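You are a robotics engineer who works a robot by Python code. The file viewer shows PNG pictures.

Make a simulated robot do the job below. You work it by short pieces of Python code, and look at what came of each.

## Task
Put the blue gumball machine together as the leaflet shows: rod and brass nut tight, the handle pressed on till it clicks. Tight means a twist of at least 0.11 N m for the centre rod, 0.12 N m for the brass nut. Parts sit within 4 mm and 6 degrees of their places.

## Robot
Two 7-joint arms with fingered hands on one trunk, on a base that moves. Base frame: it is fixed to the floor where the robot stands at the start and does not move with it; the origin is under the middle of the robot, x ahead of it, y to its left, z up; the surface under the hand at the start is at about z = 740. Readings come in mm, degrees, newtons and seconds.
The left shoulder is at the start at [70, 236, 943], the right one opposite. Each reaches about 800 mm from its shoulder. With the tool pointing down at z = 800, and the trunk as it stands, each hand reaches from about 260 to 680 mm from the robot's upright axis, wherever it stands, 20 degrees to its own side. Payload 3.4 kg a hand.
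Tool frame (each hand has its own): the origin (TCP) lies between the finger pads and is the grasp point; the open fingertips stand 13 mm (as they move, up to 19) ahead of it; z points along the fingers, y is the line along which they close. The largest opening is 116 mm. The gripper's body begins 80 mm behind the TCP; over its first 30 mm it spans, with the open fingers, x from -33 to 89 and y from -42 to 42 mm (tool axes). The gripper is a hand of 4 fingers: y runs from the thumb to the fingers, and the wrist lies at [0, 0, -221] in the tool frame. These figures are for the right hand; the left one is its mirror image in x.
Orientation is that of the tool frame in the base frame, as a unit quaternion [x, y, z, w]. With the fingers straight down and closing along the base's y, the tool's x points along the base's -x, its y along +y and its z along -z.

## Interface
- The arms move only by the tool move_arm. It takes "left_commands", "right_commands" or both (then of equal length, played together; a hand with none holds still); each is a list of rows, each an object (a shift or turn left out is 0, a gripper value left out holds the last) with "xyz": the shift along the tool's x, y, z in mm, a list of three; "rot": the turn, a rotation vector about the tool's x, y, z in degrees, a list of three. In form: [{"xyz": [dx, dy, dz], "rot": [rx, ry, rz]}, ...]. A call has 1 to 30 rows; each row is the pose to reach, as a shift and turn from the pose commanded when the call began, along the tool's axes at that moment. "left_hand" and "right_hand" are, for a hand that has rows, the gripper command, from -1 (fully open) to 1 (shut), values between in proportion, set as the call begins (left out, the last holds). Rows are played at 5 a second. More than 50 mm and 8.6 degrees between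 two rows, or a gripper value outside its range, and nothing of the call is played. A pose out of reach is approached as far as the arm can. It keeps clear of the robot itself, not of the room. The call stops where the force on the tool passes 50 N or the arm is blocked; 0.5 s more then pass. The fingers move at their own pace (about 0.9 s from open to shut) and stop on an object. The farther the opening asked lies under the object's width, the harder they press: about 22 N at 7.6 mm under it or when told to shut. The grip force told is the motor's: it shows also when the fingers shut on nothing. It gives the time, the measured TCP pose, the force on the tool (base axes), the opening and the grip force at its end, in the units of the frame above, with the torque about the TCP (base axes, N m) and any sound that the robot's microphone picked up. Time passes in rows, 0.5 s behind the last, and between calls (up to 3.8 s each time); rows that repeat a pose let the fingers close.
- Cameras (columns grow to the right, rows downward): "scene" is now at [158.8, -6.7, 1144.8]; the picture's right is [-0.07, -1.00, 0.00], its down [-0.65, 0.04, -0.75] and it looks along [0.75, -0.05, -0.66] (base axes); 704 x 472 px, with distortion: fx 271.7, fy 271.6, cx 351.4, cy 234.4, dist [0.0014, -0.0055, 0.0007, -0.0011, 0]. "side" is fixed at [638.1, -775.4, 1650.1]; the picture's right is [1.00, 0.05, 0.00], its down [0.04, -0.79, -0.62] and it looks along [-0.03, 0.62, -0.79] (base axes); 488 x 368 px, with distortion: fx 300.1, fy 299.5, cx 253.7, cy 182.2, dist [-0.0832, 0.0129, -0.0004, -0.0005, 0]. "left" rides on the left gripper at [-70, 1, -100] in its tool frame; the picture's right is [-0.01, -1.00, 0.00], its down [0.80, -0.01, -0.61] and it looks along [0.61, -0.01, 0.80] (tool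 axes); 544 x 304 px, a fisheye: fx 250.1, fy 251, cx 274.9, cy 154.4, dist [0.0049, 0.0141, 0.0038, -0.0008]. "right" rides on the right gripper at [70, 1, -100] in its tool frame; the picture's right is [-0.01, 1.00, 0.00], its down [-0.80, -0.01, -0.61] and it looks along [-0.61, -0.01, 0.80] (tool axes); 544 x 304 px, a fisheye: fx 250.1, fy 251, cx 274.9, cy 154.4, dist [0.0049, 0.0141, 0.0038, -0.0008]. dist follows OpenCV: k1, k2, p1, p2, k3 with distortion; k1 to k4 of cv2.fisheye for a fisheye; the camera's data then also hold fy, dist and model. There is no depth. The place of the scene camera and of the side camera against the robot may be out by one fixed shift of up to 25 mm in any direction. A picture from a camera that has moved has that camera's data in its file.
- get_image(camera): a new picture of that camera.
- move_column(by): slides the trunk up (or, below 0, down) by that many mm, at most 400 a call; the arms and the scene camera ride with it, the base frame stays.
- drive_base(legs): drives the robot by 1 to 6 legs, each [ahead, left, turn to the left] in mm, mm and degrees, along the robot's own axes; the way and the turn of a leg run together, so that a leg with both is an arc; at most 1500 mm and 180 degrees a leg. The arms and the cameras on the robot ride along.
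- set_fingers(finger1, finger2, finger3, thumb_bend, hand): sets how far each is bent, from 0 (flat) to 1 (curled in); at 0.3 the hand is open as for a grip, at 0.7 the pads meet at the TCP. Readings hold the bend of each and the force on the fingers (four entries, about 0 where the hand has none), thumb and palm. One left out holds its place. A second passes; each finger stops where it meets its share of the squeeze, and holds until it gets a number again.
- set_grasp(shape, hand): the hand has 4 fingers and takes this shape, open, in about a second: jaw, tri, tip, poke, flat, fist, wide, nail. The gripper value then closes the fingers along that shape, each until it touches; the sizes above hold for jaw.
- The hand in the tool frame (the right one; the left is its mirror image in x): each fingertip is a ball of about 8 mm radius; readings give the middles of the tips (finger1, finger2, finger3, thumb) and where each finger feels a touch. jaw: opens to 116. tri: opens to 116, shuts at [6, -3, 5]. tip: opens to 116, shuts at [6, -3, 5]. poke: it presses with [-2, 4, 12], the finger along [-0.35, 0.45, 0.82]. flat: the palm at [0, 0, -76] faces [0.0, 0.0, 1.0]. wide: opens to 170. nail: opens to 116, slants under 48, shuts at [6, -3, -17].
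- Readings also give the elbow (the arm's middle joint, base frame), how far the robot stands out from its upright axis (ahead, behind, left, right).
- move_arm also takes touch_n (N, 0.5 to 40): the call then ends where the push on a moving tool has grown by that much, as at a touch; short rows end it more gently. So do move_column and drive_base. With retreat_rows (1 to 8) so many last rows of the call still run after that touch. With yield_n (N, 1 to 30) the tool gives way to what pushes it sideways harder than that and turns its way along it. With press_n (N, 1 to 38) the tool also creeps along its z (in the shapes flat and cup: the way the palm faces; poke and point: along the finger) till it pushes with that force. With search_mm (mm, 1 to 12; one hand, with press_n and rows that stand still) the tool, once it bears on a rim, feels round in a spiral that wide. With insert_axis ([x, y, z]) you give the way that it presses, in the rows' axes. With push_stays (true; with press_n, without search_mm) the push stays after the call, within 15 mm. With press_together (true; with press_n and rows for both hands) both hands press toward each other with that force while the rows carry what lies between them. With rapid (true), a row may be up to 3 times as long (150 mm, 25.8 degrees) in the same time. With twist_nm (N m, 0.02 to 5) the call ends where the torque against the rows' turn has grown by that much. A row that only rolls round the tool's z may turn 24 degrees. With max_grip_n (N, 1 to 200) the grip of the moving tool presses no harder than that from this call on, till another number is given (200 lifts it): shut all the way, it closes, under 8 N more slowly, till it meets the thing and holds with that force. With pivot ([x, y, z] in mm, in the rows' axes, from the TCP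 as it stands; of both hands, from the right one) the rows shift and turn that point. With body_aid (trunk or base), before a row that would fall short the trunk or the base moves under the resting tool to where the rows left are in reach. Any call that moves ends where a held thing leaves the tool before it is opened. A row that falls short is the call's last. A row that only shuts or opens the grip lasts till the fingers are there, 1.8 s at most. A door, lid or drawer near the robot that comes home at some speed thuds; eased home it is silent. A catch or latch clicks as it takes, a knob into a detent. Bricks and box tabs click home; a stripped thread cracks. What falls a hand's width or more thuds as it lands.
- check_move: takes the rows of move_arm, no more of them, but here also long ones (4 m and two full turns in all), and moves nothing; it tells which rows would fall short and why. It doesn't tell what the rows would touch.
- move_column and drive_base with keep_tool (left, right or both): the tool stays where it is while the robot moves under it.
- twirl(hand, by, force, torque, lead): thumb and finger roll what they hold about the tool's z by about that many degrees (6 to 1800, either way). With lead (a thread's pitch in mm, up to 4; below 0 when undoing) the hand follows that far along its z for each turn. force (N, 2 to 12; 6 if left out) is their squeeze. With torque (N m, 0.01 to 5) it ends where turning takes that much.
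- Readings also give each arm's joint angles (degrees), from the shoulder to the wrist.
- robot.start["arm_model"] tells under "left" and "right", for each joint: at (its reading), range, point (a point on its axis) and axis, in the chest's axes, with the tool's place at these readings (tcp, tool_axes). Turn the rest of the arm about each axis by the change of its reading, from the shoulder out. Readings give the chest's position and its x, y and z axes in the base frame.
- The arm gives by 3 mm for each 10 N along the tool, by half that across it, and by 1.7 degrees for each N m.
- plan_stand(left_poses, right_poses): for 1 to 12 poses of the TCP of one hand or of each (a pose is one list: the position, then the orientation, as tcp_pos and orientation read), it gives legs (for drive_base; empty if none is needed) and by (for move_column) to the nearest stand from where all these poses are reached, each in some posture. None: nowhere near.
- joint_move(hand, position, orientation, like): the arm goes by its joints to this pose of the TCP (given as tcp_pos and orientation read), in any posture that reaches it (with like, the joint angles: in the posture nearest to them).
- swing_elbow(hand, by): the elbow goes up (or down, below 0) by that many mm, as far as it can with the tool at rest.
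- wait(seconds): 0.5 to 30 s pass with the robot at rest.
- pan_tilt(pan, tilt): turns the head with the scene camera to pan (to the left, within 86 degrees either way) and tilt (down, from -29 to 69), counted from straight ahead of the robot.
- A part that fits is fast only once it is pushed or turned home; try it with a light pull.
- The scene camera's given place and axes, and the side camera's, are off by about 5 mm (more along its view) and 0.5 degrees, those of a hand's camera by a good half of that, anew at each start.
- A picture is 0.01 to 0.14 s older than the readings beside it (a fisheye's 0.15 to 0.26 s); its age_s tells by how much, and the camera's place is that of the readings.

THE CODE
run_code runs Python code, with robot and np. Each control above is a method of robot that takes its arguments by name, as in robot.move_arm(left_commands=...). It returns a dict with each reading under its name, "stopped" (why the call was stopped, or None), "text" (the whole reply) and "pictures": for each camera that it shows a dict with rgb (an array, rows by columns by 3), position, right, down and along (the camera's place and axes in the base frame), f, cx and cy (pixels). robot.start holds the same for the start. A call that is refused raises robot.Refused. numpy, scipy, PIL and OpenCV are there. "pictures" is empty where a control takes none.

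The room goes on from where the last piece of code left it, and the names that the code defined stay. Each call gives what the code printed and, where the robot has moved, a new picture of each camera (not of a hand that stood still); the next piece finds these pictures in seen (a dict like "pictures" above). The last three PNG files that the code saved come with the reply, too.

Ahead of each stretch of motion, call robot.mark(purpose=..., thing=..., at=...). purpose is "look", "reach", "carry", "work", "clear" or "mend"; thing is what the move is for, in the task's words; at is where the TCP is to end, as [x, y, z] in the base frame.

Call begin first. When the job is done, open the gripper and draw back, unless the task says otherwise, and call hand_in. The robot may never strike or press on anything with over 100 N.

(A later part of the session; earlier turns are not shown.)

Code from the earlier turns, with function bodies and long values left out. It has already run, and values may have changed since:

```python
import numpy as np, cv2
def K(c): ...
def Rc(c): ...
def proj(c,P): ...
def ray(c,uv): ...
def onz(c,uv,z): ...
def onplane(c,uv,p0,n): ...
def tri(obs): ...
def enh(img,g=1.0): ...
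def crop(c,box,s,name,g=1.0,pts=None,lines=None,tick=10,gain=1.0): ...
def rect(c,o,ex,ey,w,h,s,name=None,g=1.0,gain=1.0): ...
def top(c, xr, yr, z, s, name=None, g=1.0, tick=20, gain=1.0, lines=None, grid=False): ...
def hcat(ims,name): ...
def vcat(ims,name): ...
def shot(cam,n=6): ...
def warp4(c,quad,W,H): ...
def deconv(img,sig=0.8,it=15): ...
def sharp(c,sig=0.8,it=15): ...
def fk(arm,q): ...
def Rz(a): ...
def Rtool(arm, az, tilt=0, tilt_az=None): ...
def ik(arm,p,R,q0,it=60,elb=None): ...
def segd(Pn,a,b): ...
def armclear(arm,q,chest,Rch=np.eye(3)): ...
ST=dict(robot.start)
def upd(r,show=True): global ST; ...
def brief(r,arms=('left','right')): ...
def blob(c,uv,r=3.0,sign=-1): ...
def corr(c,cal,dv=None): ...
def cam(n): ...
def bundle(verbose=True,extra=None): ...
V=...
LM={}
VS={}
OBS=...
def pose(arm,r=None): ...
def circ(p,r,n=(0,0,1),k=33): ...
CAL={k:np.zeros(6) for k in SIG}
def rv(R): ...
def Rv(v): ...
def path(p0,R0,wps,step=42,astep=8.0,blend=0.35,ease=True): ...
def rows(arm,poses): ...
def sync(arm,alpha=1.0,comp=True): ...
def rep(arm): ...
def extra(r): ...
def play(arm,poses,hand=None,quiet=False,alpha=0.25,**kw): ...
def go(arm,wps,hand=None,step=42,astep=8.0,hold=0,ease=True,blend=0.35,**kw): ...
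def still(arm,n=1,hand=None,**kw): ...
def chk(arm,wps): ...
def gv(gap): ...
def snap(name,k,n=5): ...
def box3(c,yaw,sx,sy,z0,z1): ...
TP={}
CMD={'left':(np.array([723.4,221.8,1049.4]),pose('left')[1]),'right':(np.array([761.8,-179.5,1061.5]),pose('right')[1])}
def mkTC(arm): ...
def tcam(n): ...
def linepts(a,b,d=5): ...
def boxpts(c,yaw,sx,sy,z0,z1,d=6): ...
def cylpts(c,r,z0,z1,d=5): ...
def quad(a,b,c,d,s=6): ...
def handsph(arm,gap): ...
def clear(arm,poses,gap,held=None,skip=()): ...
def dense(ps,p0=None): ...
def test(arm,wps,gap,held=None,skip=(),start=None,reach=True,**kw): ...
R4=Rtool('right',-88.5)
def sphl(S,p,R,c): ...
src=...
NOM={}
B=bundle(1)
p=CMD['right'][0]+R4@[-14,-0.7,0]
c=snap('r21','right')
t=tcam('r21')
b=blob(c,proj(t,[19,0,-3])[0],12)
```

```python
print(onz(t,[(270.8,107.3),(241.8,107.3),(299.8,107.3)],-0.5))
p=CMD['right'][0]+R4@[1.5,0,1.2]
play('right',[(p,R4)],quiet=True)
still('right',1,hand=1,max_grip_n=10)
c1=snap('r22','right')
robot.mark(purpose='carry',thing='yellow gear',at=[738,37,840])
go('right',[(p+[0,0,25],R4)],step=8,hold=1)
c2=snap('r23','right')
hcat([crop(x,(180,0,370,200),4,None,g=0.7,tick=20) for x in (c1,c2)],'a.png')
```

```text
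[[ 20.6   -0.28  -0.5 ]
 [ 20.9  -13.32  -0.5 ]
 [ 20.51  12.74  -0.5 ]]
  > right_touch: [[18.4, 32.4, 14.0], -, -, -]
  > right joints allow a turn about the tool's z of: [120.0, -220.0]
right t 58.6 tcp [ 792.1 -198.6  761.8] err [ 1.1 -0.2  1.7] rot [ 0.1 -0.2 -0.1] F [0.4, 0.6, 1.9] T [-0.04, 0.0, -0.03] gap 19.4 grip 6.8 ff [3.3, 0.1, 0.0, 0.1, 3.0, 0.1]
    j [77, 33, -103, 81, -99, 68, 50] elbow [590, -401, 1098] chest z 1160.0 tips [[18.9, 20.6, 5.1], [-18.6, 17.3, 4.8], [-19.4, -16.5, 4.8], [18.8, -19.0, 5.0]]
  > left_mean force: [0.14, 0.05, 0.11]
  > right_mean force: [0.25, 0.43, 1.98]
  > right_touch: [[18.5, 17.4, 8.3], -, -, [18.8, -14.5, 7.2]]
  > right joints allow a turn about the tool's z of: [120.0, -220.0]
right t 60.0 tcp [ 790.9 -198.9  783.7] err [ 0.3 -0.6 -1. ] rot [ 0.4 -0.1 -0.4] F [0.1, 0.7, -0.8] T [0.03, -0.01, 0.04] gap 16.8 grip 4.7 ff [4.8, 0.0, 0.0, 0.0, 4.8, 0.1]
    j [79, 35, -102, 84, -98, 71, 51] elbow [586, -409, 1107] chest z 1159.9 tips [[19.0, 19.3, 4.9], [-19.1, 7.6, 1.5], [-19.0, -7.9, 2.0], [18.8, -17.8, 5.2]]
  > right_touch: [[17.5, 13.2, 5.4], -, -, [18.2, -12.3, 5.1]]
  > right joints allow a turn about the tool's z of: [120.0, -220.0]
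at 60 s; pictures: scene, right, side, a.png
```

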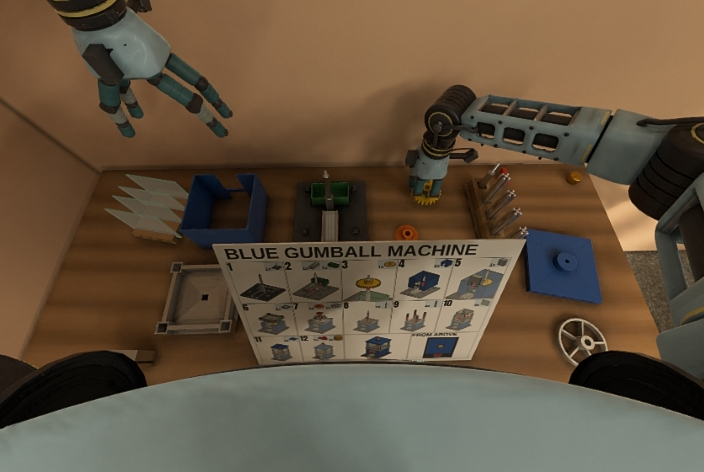

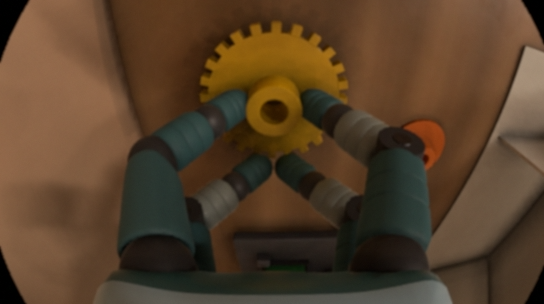

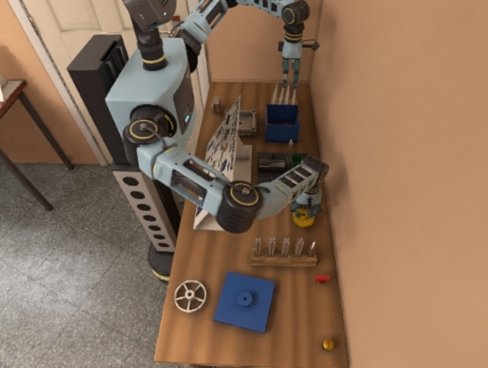

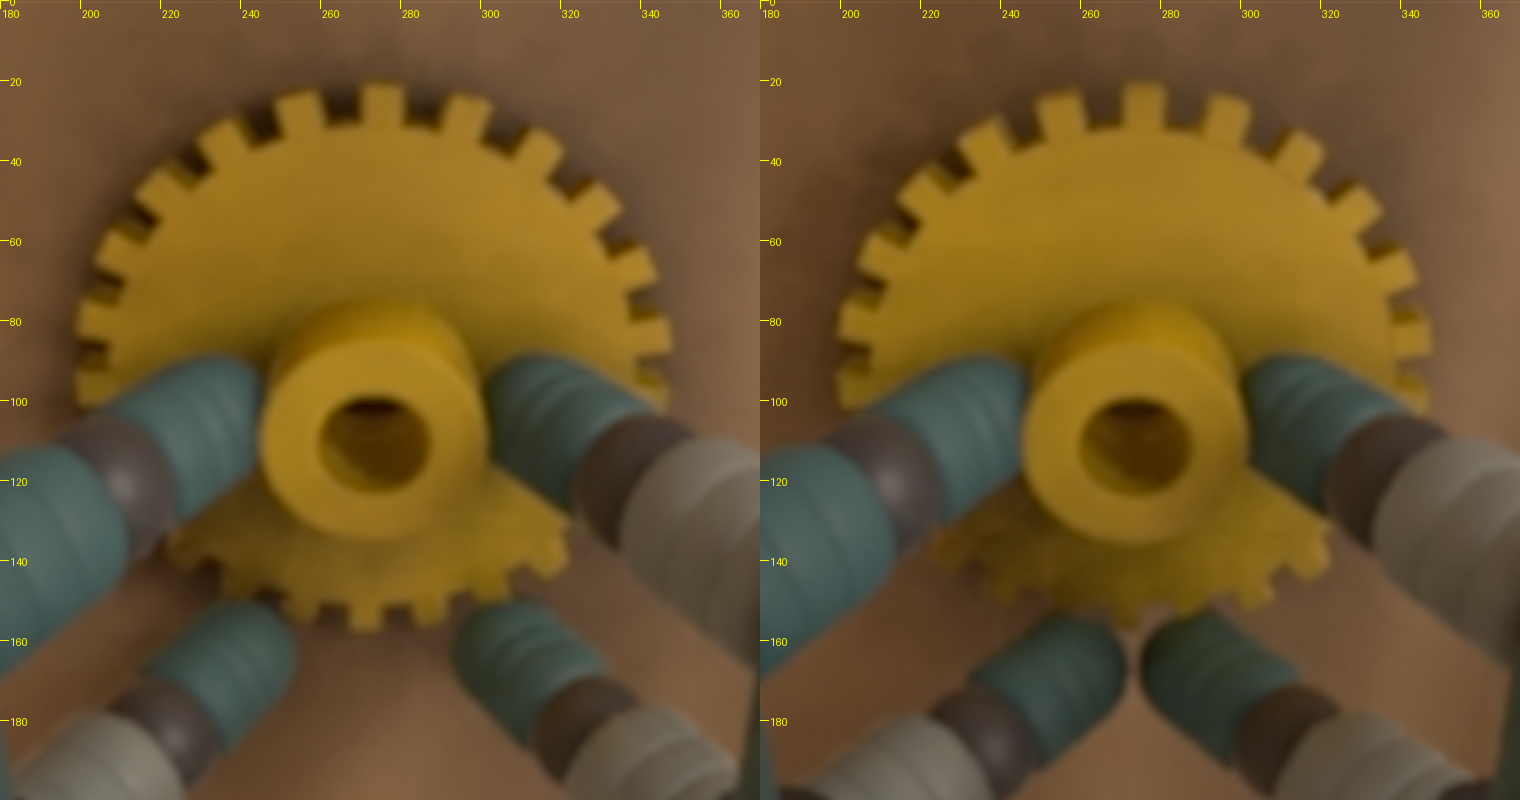

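```python
go('right',[((775,-100,825),R4)],hold=1)
c3=snap('r24','right')
hcat([crop(x,(180,0,370,200),4,None,g=0.7,tick=20) for x in (c2,c3)],'a.png')
```

```text
right t 61.2 tcp [775.3 -98.6 823.9] err [ 0.3  1.4 -1.1] rot [0.2 0.  0. ] F [-0.7, 0.4, 0.1] T [0.01, -0.02, -0.02] gap 16.8 grip 4.4 ff [4.7, 0.0, 0.1, 0.0, 4.9, 0.0]
    j [82, 22, -99, 84, -97, 77, 62] elbow [613, -352, 1119] chest z 1159.9 tips [[19.0, 19.3, 4.9], [-19.1, 7.6, 1.5], [-19.0, -7.9, 2.0], [18.8, -17.8, 5.2]]
  > right_touch: [[18.3, 13.5, 5.0], -, -, [18.5, -11.6, 5.0]]
  > right joints allow a turn about the tool's z of: [110.0, -230.0]
at 61 s; pictures: scene, right, side, a.png
```

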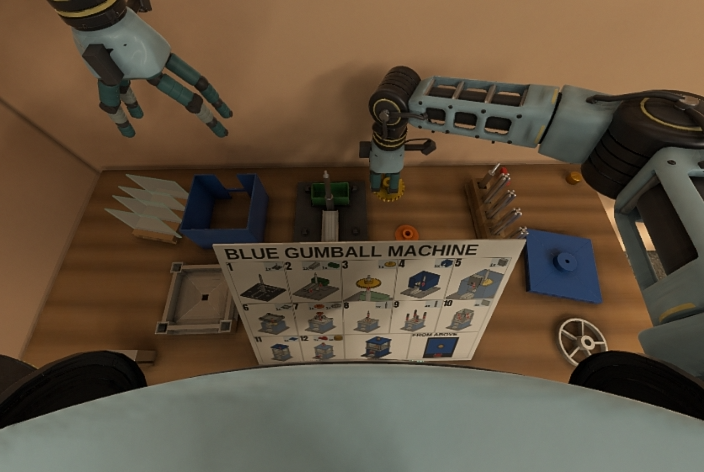

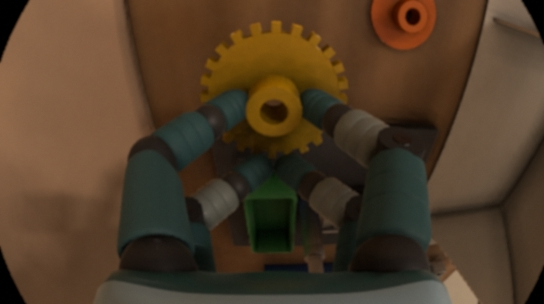

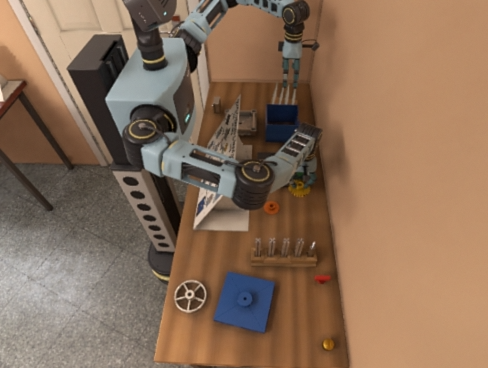

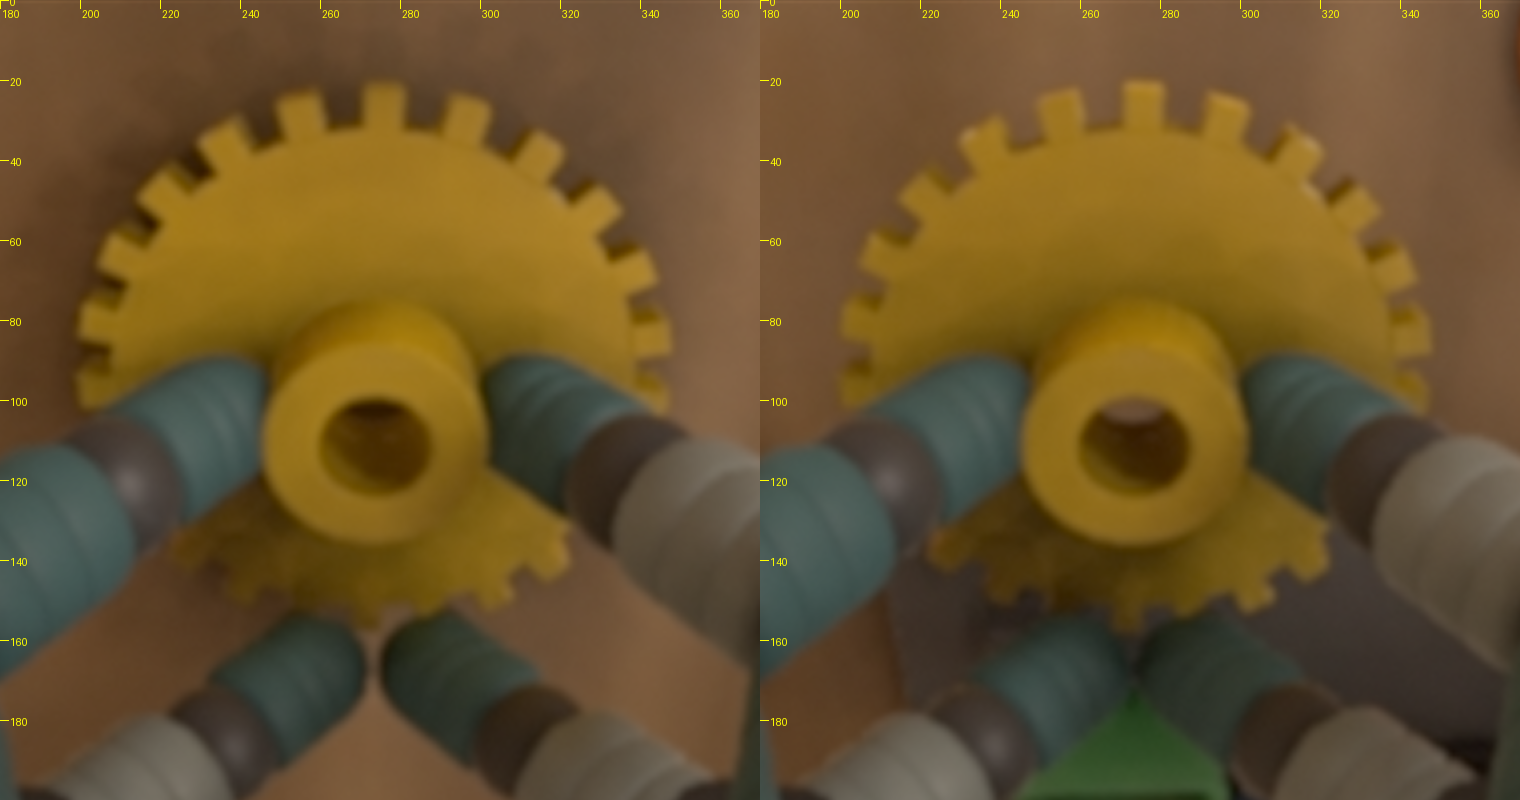

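```python
SP=np.array([738.2,18.3])
def over(xy,R,off,z): 
    d=R@np.array([off[0],off[1],0]);return np.array([xy[0]-d[0],xy[1]-d[1],z])
p=over(SP,R4,(19,0.9),940)
go('right',[((758,-60,925),R4),(p+[4,-25,20],R4),(p,R4)],hold=2)
c=snap('r25','right');cl=snap('l3','left');cs=snap('s4','scene');cd=snap('d1','side')
g=p+R4@[19,0.9,15]
L=[circ(g,38.6),[[*SP,753],[*SP,910]]]
hcat([crop(c,(160,0,390,230),2.6,None,g=0.7,tick=20,lines=L[1:]),crop(cl,(400,20,520,130),5.4,None,g=0.7,lines=L),crop(cs,(295,130,360,215),7,None,g=0.7,lines=L)],'a.png')
```

```text
right t 63.8 tcp [740.7  37.3 940.6] err [ 2.1 -0.   0.6] rot [0.2 0.1 0. ] F [-0.2, 0.9, -1.1] T [0.01, -0.02, 0.0] gap 18.8 grip 4.8 ff [5.0, 0.1, 0.1, 0.1, 5.0, 0.0]
    j [91, 1, -91, 75, -88, 89, 73] elbow [628, -252, 1164] chest z 1159.4 tips [[19.0, 19.3, 4.9], [-18.7, 9.4, 1.7], [-18.0, -8.9, 2.6], [19.3, -18.8, 3.7]]
  > left_mean force: [-0.03, -0.19, 0.27]
  > right_mean force: [0.35, 0.17, -0.14]
  > right_touch: [[18.0, 13.0, 5.3], -, -, [18.4, -13.4, 5.3]]
  > right joints allow a turn about the tool's z of: [100.0, -240.0]
at 64 s; pictures: scene, right, side, a.png
```

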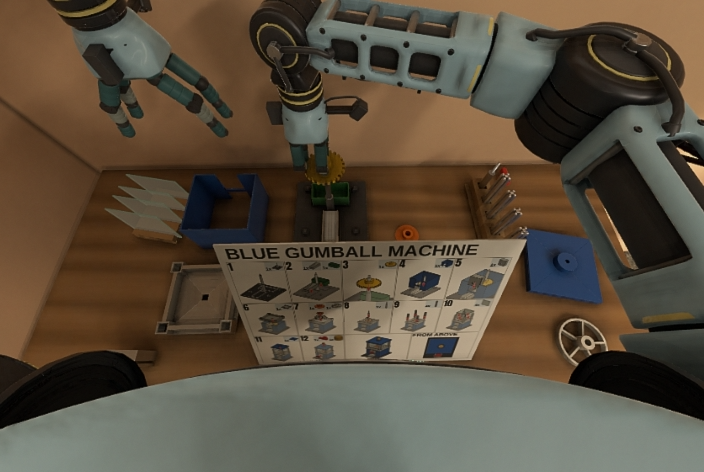

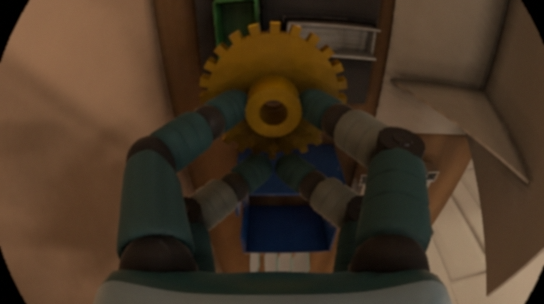

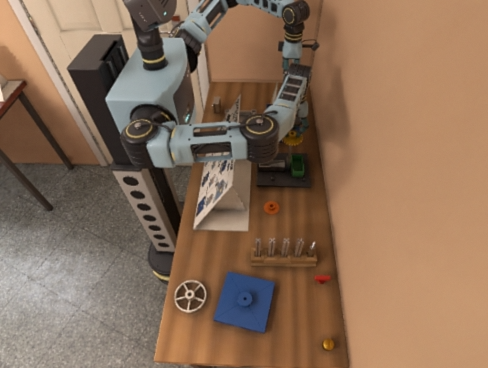

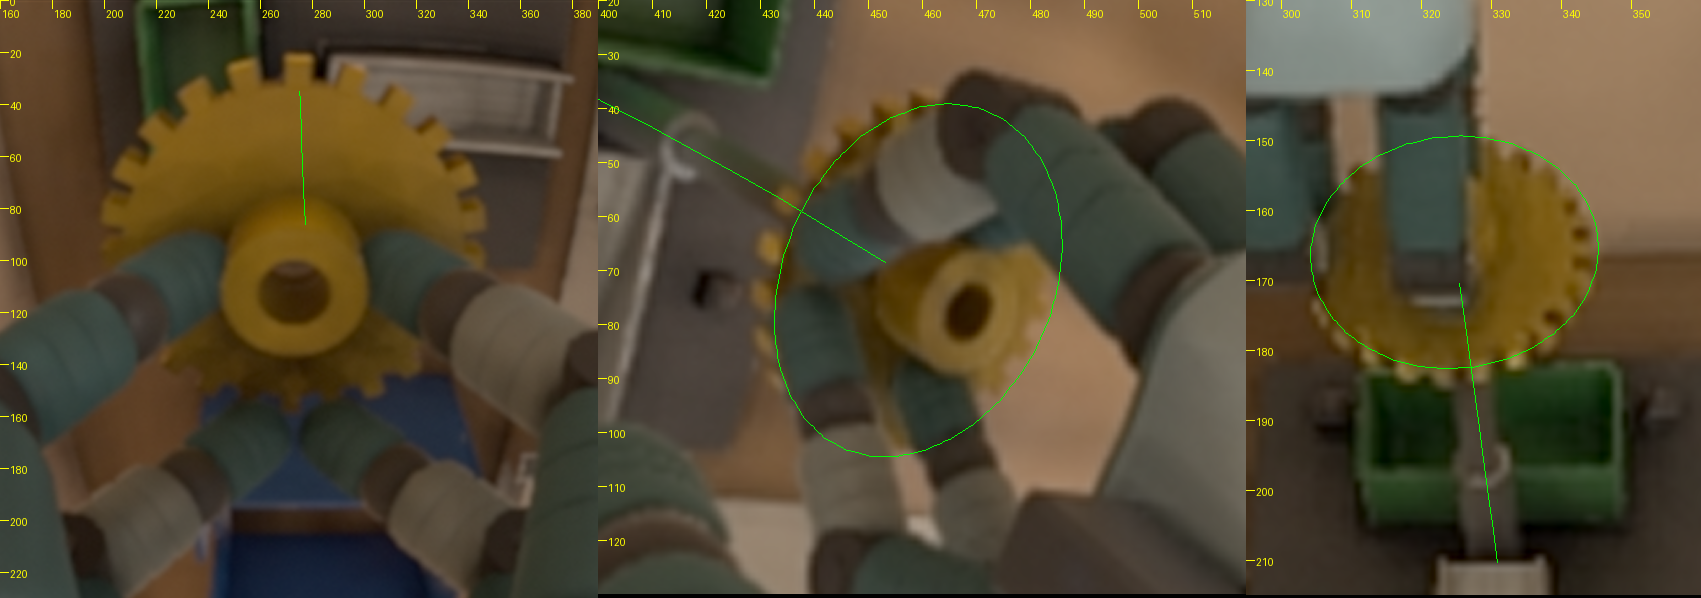

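```python
c2_=dict(cam('l2'));c2_['rgb']=cl['rgb'];print(V['l3'][1]['position'],V['l2'][1]['position'])
b=blob(c2_,(468.3,77.5),5);print(b,onz(c2_,b,940.3),onz(c2_,[(453.9,68.9)],910),onz(c2_,[(448.2,65)],897),onz(c2_,[(417.3,47.5)],819))
for l in ['dh']: print(blob(c2_,OBS['l2'][l][:2],3),OBS['l2'][l])
print(V['r25'][1]['position'],CMD['right'][0])
hcat([crop(sharp(cam('l2'),0.8,8),(400,30,470,85),12,None,g=0.7,lines=[circ([*SP,819],10),circ([*SP,897],6.3),circ([*SP,910],3)]),crop(sharp(cam('s3'),0.6,5),(310,165,345,220),12,None,g=0.7,lines=[circ([*SP,819],10),circ([*SP,897],6.3),circ([*SP,910],3)])],'a.png')
```

```text
[ 792.5  222.8 1149.2] [ 792.6  222.6 1148.8]
(np.float64(468.22), np.float64(77.85)) [[739.79  20.98 940.3 ]] [[738.72  18.22 910.  ]] [[738.91  17.54 897.  ]] [[738.52  18.02 819.  ]]
(np.float64(242.32), np.float64(139.12)) (np.float64(242.15), np.float64(139.56), 0.25)
[ 742.1  -33.2 1038.8] [739.13  37.31 940.15]
at 64 s; pictures: a.png
```

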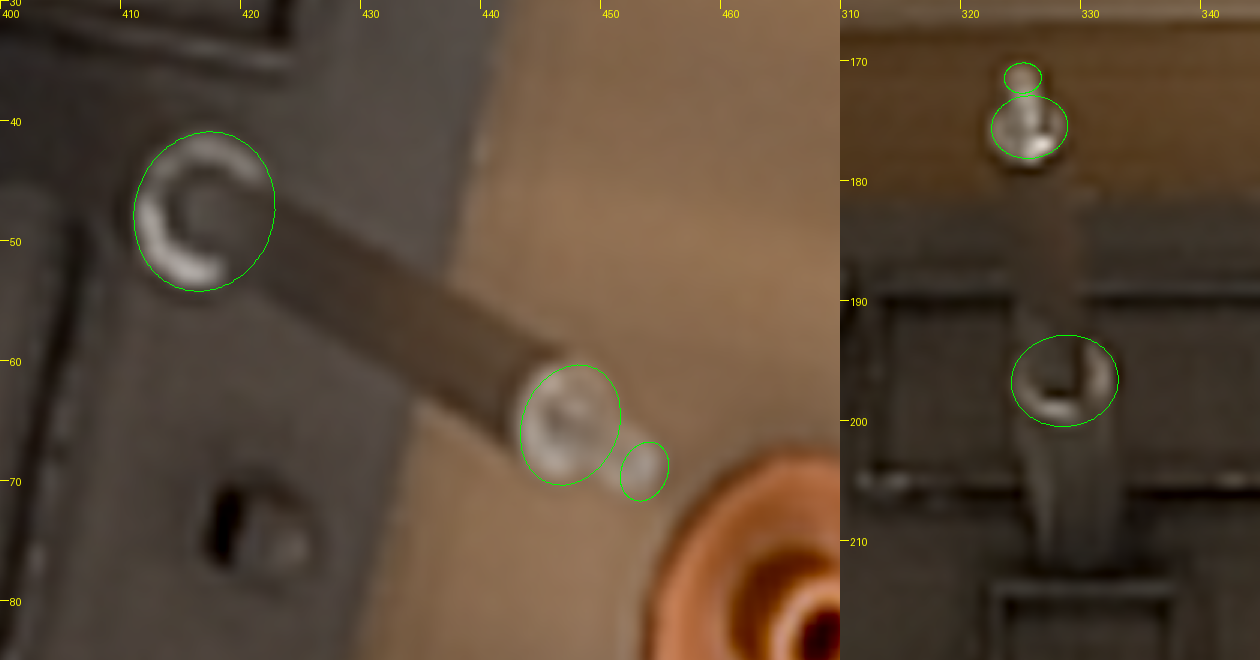

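```python
p=CMD['right'][0]+[-1.3,-1.7,0]
go('right',[((p[0],p[1],936),R4),((p[0],p[1],905),R4)],step=4,ease=False,touch_n=3)
c=snap('r26','right')
crop(c,(180,0,370,200),4,'a.png',g=0.7,tick=20)
```

```text
right t 66.1 tcp [738.8  35.1 904.6] err [ 1.  -0.5 -0.4] rot [0.2 0.1 0. ] F [0.8, 0.5, -0.8] T [-0.06, -0.01, -0.01] gap 18.8 grip 4.5 ff [5.0, 0.0, 0.0, 0.1, 5.0, 0.1]
    j [88, 1, -94, 75, -91, 86, 73] elbow [624, -254, 1148] chest z 1159.4 tips [[19.0, 19.3, 4.9], [-18.7, 9.4, 1.7], [-18.0, -8.9, 2.6], [19.3, -18.8, 3.7]]
  > right_touch: [[18.0, 12.7, 4.8], -, -, [18.3, -13.5, 4.4]]
  > right joints allow a turn about the tool's z of: [100.0, -240.0]
at 66 s; pictures: scene, right, side, a.png
```

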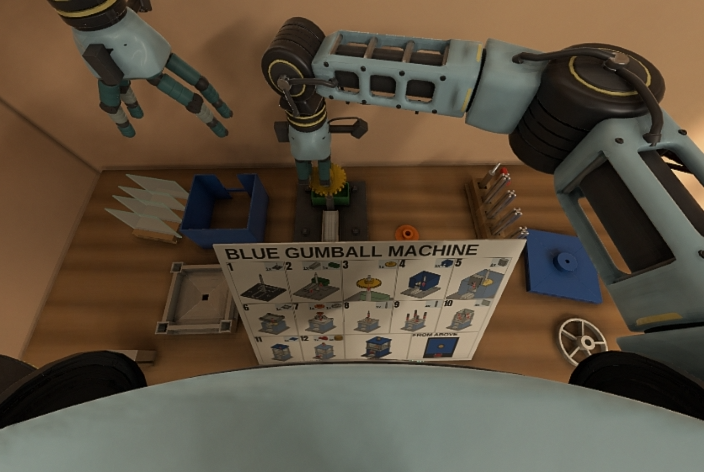

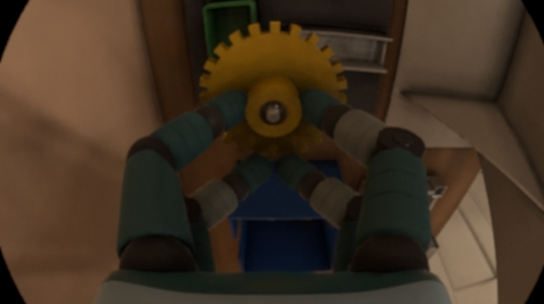

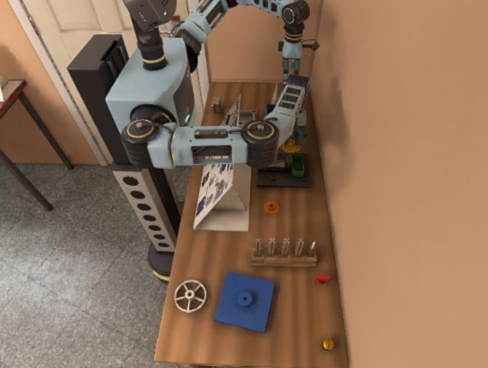

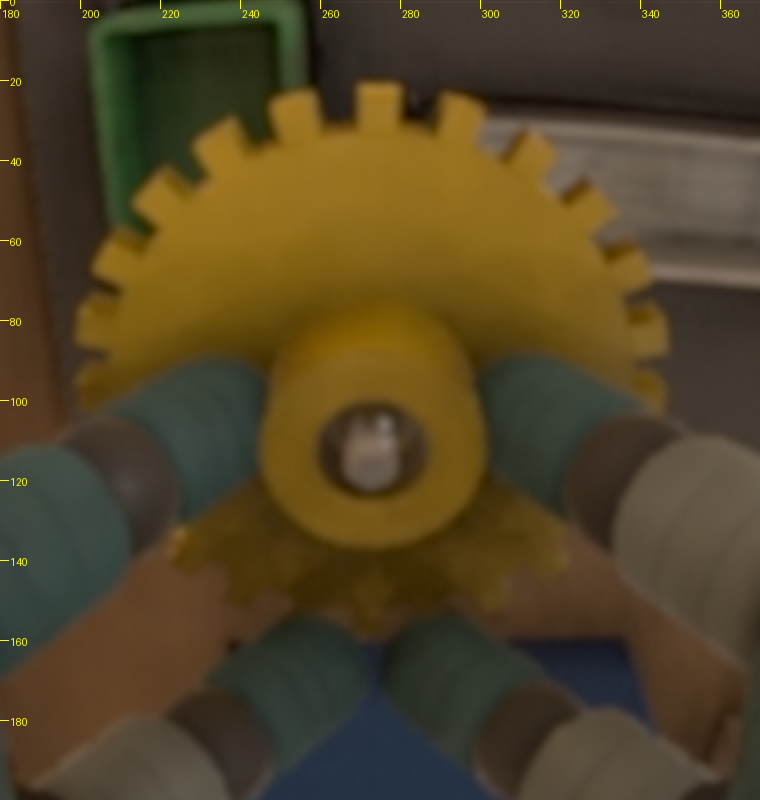

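```python
p=CMD['right'][0]
go('right',[((p[0],p[1],836),R4)],step=5,ease=False,touch_n=4)
c=snap('r27','right')
crop(c,(160,0,390,300),3.2,'a.png',g=0.6,tick=20)
```

```text
right t 69.6 tcp [739.6  35.3 840.6] err [ 1.5 -0.2  4.6] rot [0.2 0.  0. ] F [0.2, 0.9, -0.2] T [-0.01, -0.02, -0.01] gap 17.2 grip 10.0 ff [10.0, 0.0, 0.1, 0.0, 10.5, 0.0]
    j [82, 0, -98, 72, -95, 80, 72] elbow [623, -247, 1120] chest z 1159.3 tips [[17.8, 17.8, 3.8], [-19.7, 6.3, 0.8], [-18.7, -5.4, 0.6], [17.8, -18.8, 5.5]]
STOPPED: stopped in row 14 (right hand): the force on the tool changed by as much as was asked; the commanded pose now lies on the row's line, as far along as the tool got
  > right_touch: [[17.9, 13.3, 4.6], -, -, [18.0, -12.0, 5.5]]
  > right joints allow a turn about the tool's z of: [100.0, -240.0]
at 70 s; pictures: scene, right, side, a.png
```

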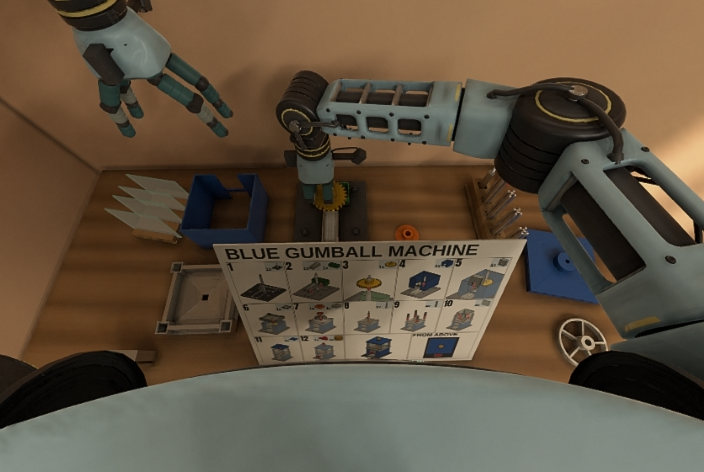

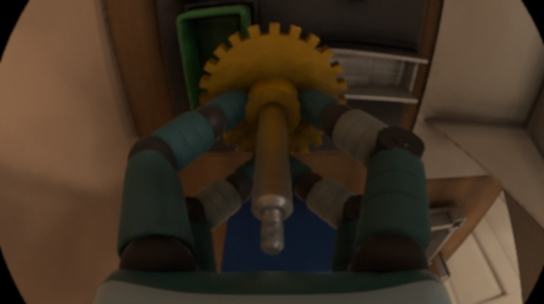

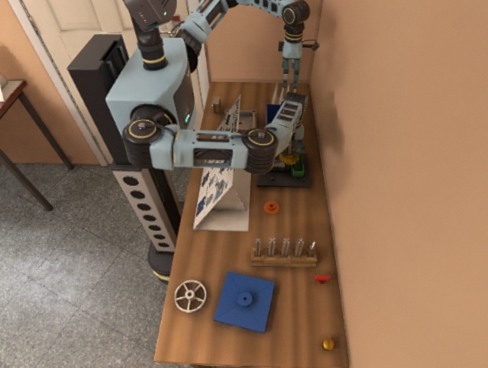

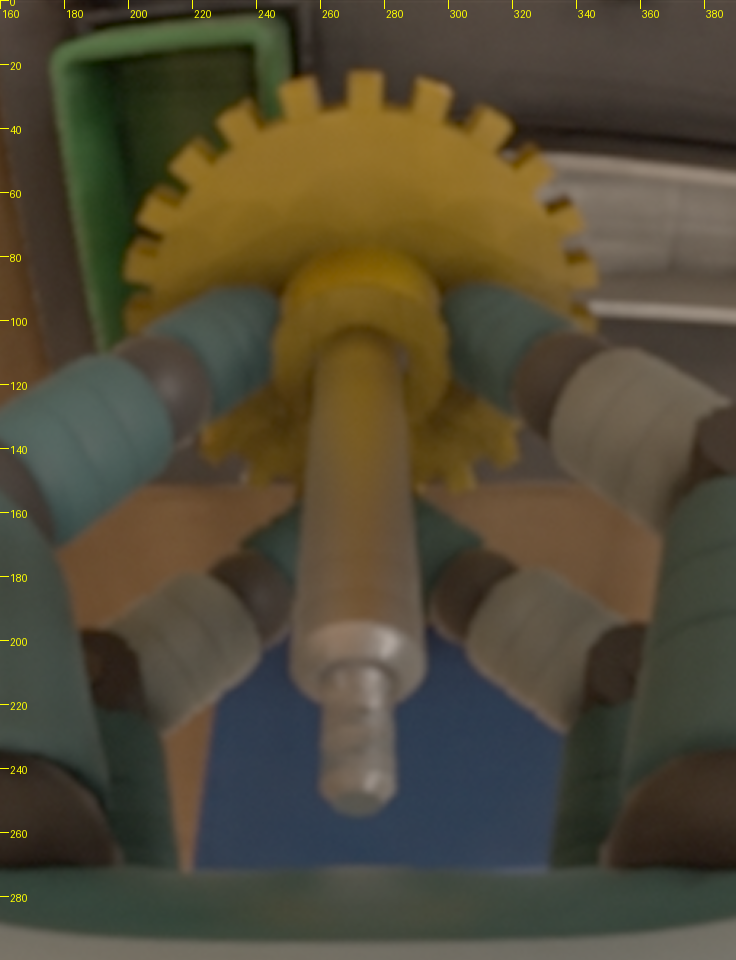

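```python
robot.mark(purpose='clear',thing='yellow gear',at=[738,-150,830])
p=CMD['right'][0]
still('right',1,hand=gv(46),quiet=True)
W=[((p[0],p[1],940),R4),((738,-70,945),R4),((738,-150,830),R4)]
test('right',W,46,reach=False)
go('right',W[:1]+[((738,-10,948),R4)],quiet=True)
go('right',W[1:],hand=-1,hold=1)
c=snap('r28','right')
crop(c,(130,60,420,280),5,'a.png',g=0.6,tick=20,lines=[circ([*SP,826.5],38.6),circ([*SP,841.5],13)])
```

```text
> left_mean force: [0.06, 0.12, 0.25]
  > right_mean force: [0.51, 0.47, -0.1]
  > right joints allow a turn about the tool's z of: [100.0, -240.0]
clearance 21 rows {'spindle': (10, 0, [23.0, 11.0, -90.0])}
shoulder-wrist 418 501
  > right joints allow a turn about the tool's z of: [100.0, -240.0]
right t 74.8 tcp [ 736.1 -150.6  831.5] err [-1.9 -0.6  1.5] rot [-0.3  0.3 -0.4] F [-1.0, 0.2, 1.0] T [-0.03, -0.05, 0.01] gap 115.9 grip 0.0 ff [0.0, 0.0, 0.0, 0.0, 0.0, 0.0]
    j [82, 35, -99, 100, -99, 78, 65] elbow [589, -410, 1121] chest z 1159.6 tips [[19.2, 65.6, 4.9], [-19.0, 66.6, 4.6], [-19.6, -65.7, 5.2], [17.9, -65.5, 5.2]]
  > right joints allow a turn about the tool's z of: [110.0, -230.0]
at 75 s; pictures: scene, right, side, a.png
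```

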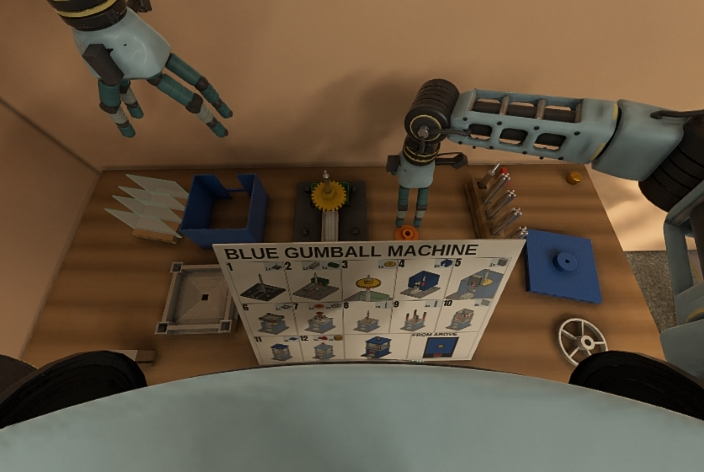

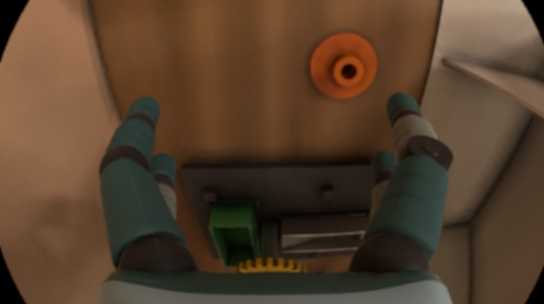

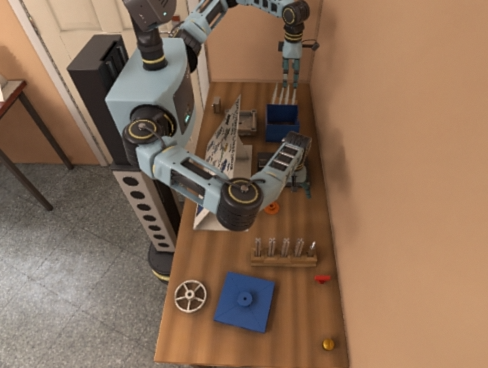

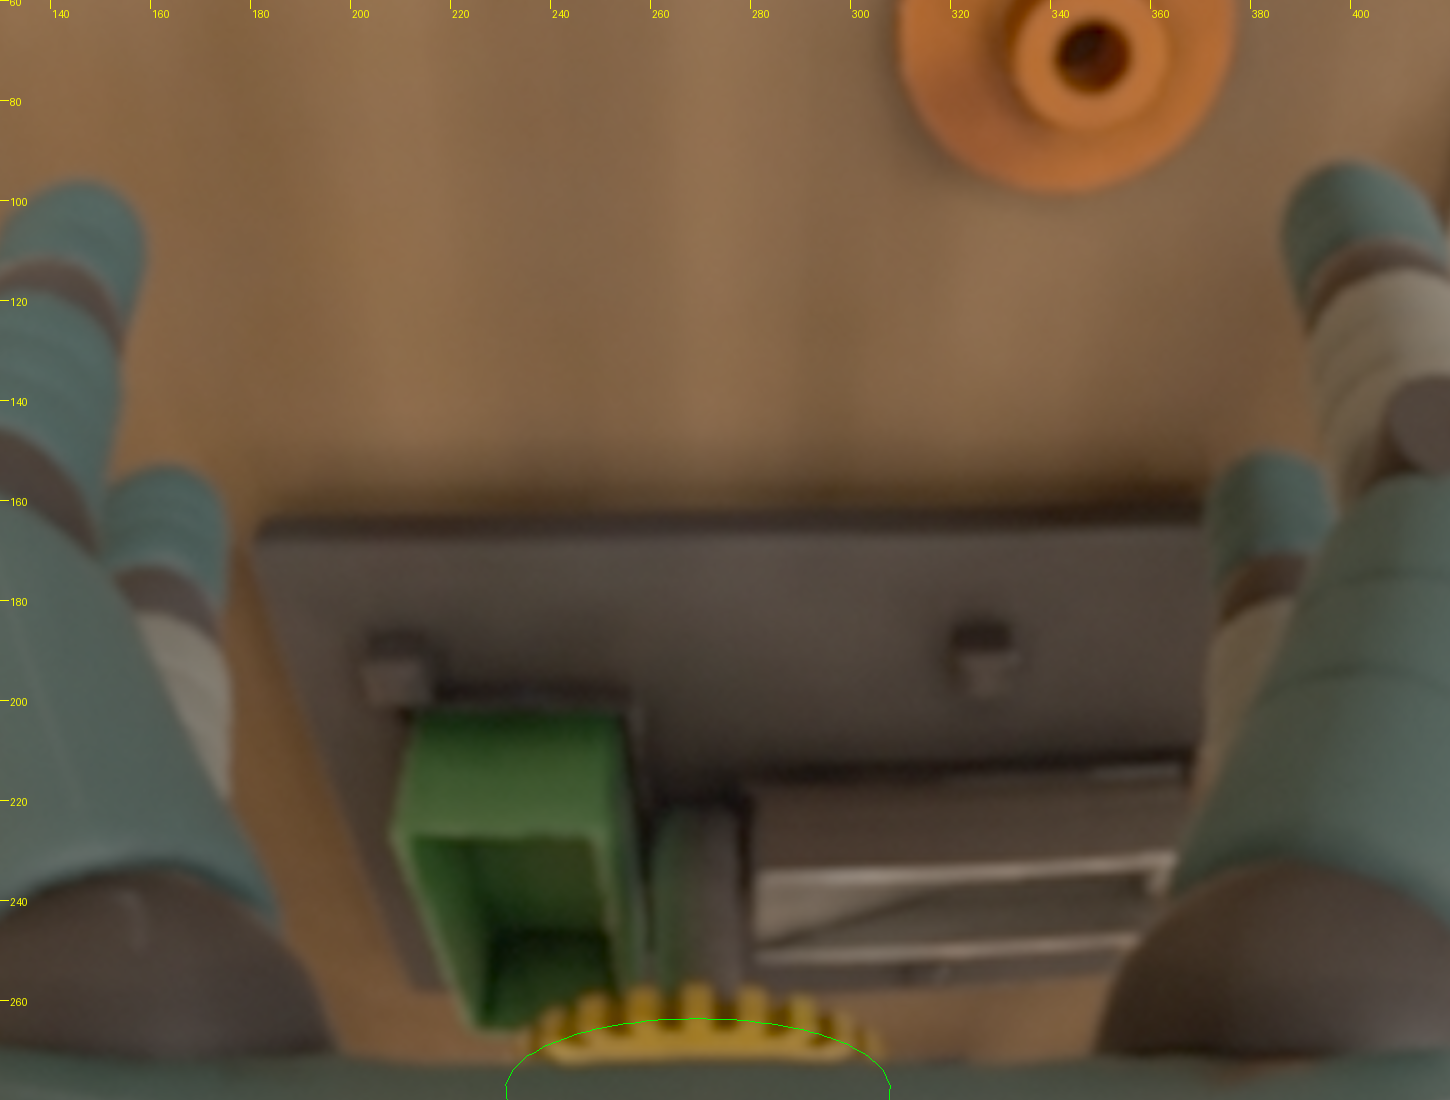

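```python
OBS['r28']=dict(org=(348.6,71.3,0.3),bFR=(180.3,168.3,0.8),pFR=(208.5,197,0.7),pNR=(327,195.5,0.7))
B=bundle(0)
H=np.array([LM[l] for l in ['hNL','hNR','hFR','hFL']]);print(H,H.mean(0));print({l:LM[l] for l in ['pFR','pNR','org','tip']})
hc=H.mean(0);RL=Rtool('left',1.6)
robot.mark(purpose='reach',thing='blue housing',at=[hc[0],hc[1],830])
go('left',[((hc[0],hc[1],875),RL)],hand=gv(88),hold=2)
c=snap('l4','left')
crop(c,(60,0,490,260),3.5,'a.png',g=0.6,tick=20,lines=box3(hc,1.6,138,138,739,hc[2]))
```

```text
[[643.32 315.79 840.21]
 [646.62 177.65 840.29]
 [783.32 180.87 841.66]
 [782.04 320.46 838.  ]] [713.83 248.69 840.04]
{'pFR': array([799.8 , -37.76, 761.38]), 'pNR': array([681.11, -42.41, 763.35]), 'org': array([ 678.33, -165.24,  753.83]), 'tip': array([738.35,  18.41, 909.97])}
left t 77.2 tcp [713.  246.5 876.6] err [-0.8 -2.2  1.6] rot [-0.   0.3  0. ] F [0.8, -0.5, -0.9] T [0.03, 0.0, 0.01] gap 88.5 grip 0.1 ff [0.0, 0.0, 0.1, 0.0, 0.1, 0.1]
    j [108, 64, -123, 113, 91, -72, 137] elbow [489, 435, 1190] chest z 1161.1 tips [[-19.7, 52.3, 5.6], [18.8, 52.7, 5.3], [18.9, -51.9, 5.4], [-19.3, -52.5, 4.7]]
  > left_mean force: [-0.05, 0.02, -0.27]
  > right_mean force: [-0.35, 0.08, -0.08]
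  > left joints allow a turn about the tool's z of: [310.0, -30.0]
at 77 s; pictures: scene, left, side, a.png
```

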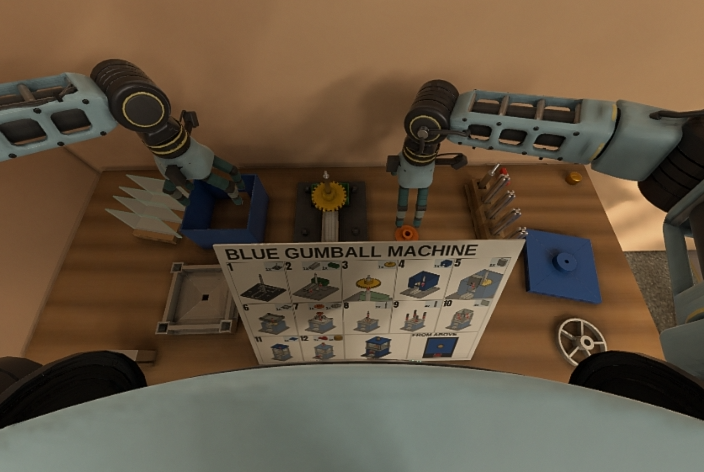

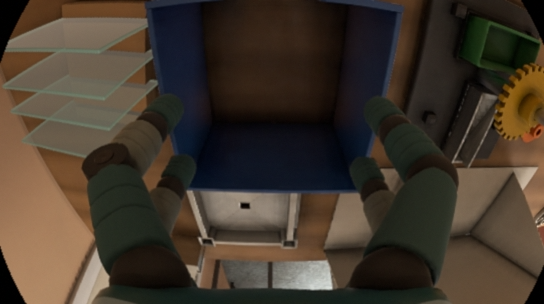

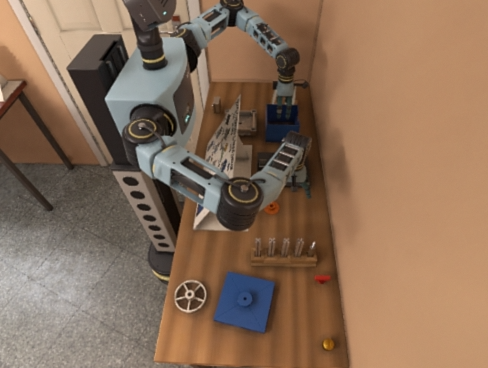

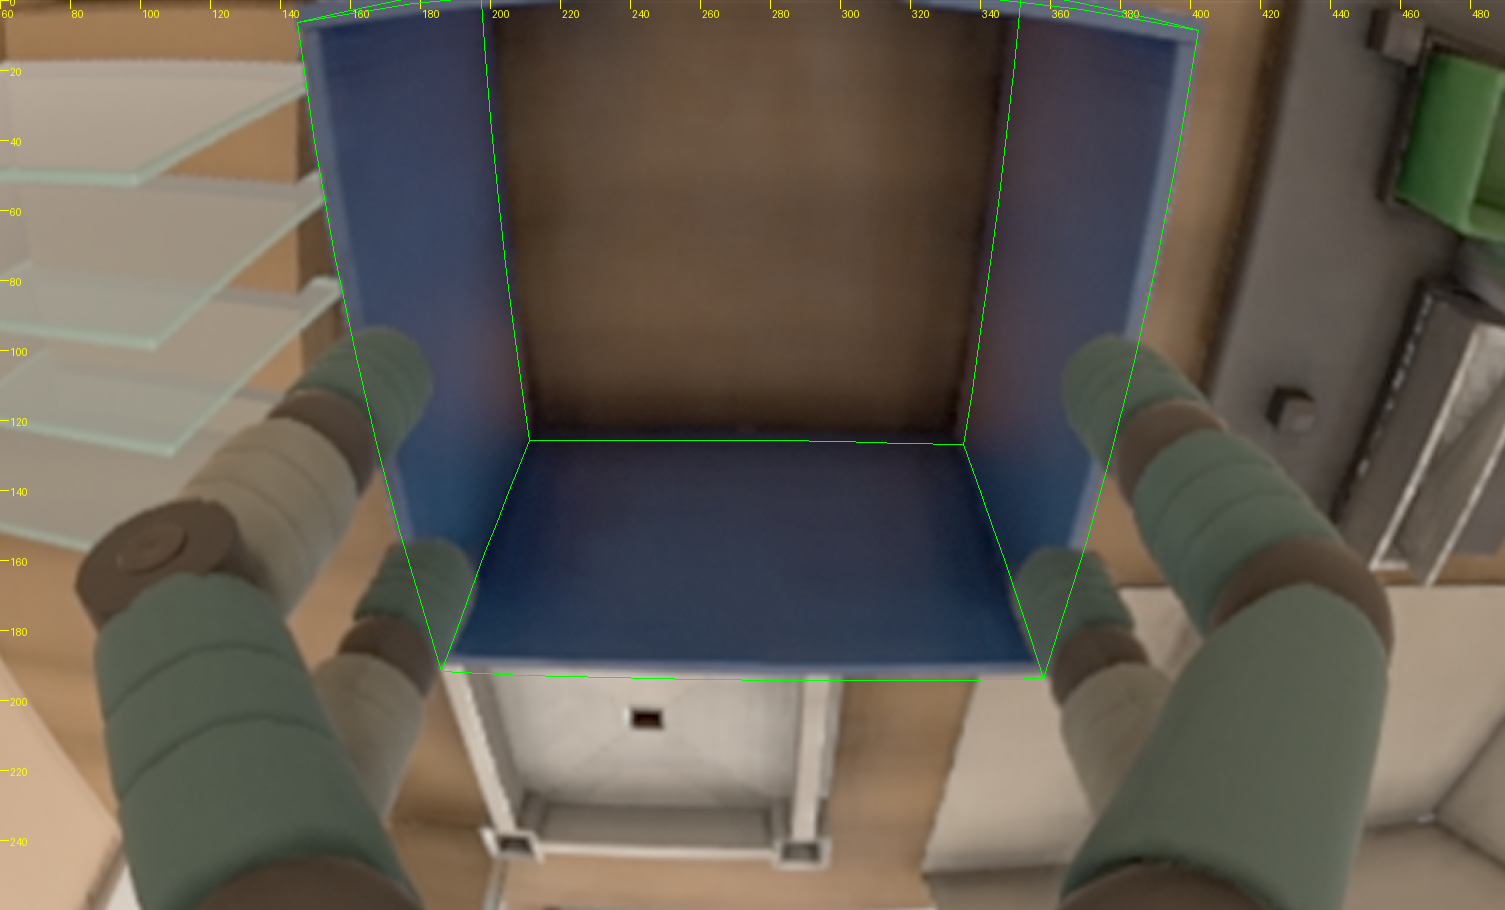

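```python
t=tcam('l4')
print('88 ',onplane(t,[(167,109),(148,122),(104,156),(378,111),(398,125),(430,167)],[-19,0,0],[1,0,0]))
print('116',onplane(t,[(143,111),(135,118),(110,154),(403,113),(409,121),(426,163)],[-19,0,0],[1,0,0]))
print('top',onz(t,[(145.5,6.5),(402,8.5),(357.5,192),(186.5,190)],876-840))
print('inner',onz(t,[(151,10),(396,12),(355,189),(189.5,187.5)],876-840))
OBS['l4']=dict(hFL=(145.5,6.5,.6),hFR=(402,8.5,.6),hNR=(357.5,192.3,.7),hNL=(186,190.3,.7),dh=(244.7,205.3,.3),dNL=(206.5,241.3),dNR=(288.7,243.3),pFL=(461,8,0.8),pNL=(431.5,117.5,.8))
```

```text
88  [[-19.    53.11   8.14]
 [-19.    58.29  -4.39]
 [-19.    68.07 -30.38]
 [-19.   -52.51   8.54]
 [-19.   -58.28  -4.49]
 [-19.   -59.88 -34.66]]
116 [[-19.    66.78   7.13]
 [-19.    68.     0.01]
 [-19.    65.66 -29.01]
 [-19.   -67.03   8.24]
 [-19.   -66.69   0.07]
 [-19.   -59.2  -32.27]]
top [[-69.15  69.68  36.  ]
 [-69.46 -68.57  36.  ]
 [ 66.91 -67.82  36.  ]
 [ 67.    68.91  36.  ]]
inner [[-66.65  66.57  36.  ]
 [-66.87 -65.25  36.  ]
 [ 63.44 -64.85  36.  ]
 [ 63.99  65.63  36.  ]]
at 77 s; pictures: none, as the robot has not moved
```

```python
p=CMD['left'][0]+RL@[3.7,0.5,0]
go('left',[((p[0],p[1],862),RL)],hand=gv(62),step=8,quiet=True)
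go('left',[((p[0],p[1],824),RL)],step=14,quiet=True)
still('left',2,hand=gv(90))
c=snap('l5','left')
crop(c,(60,0,490,304),3,'a.png',g=0.6,tick=20)
```

```text
> left joints allow a turn about the tool's z of: [310.0, -30.0]
  > left joints allow a turn about the tool's z of: [310.0, -30.0]
left t 81.1 tcp [710.3 248.6 823. ] err [ 0.3  0.1 -0.8] rot [-0.1 -0.1  0. ] F [0.3, -1.0, 0.2] T [0.02, 0.01, -0.02] gap 89.9 grip 0.0 ff [0.0, 0.0, 0.0, 0.0, 0.1, 0.1]
    j [100, 63, -123, 110, 86, -66, 138] elbow [496, 432, 1170] chest z 1159.5 tips [[-19.4, 52.8, 5.2], [18.3, 52.3, 4.6], [19.6, -52.9, 5.0], [-19.5, -53.4, 5.1]]
  > left_mean force: [0.12, 0.02, -0.15]
  > right_mean force: [0.09, -0.17, -0.06]
  > left joints allow a turn about the tool's z of: [310.0, -30.0]
at 81 s; pictures: scene, left, side, a.png
```

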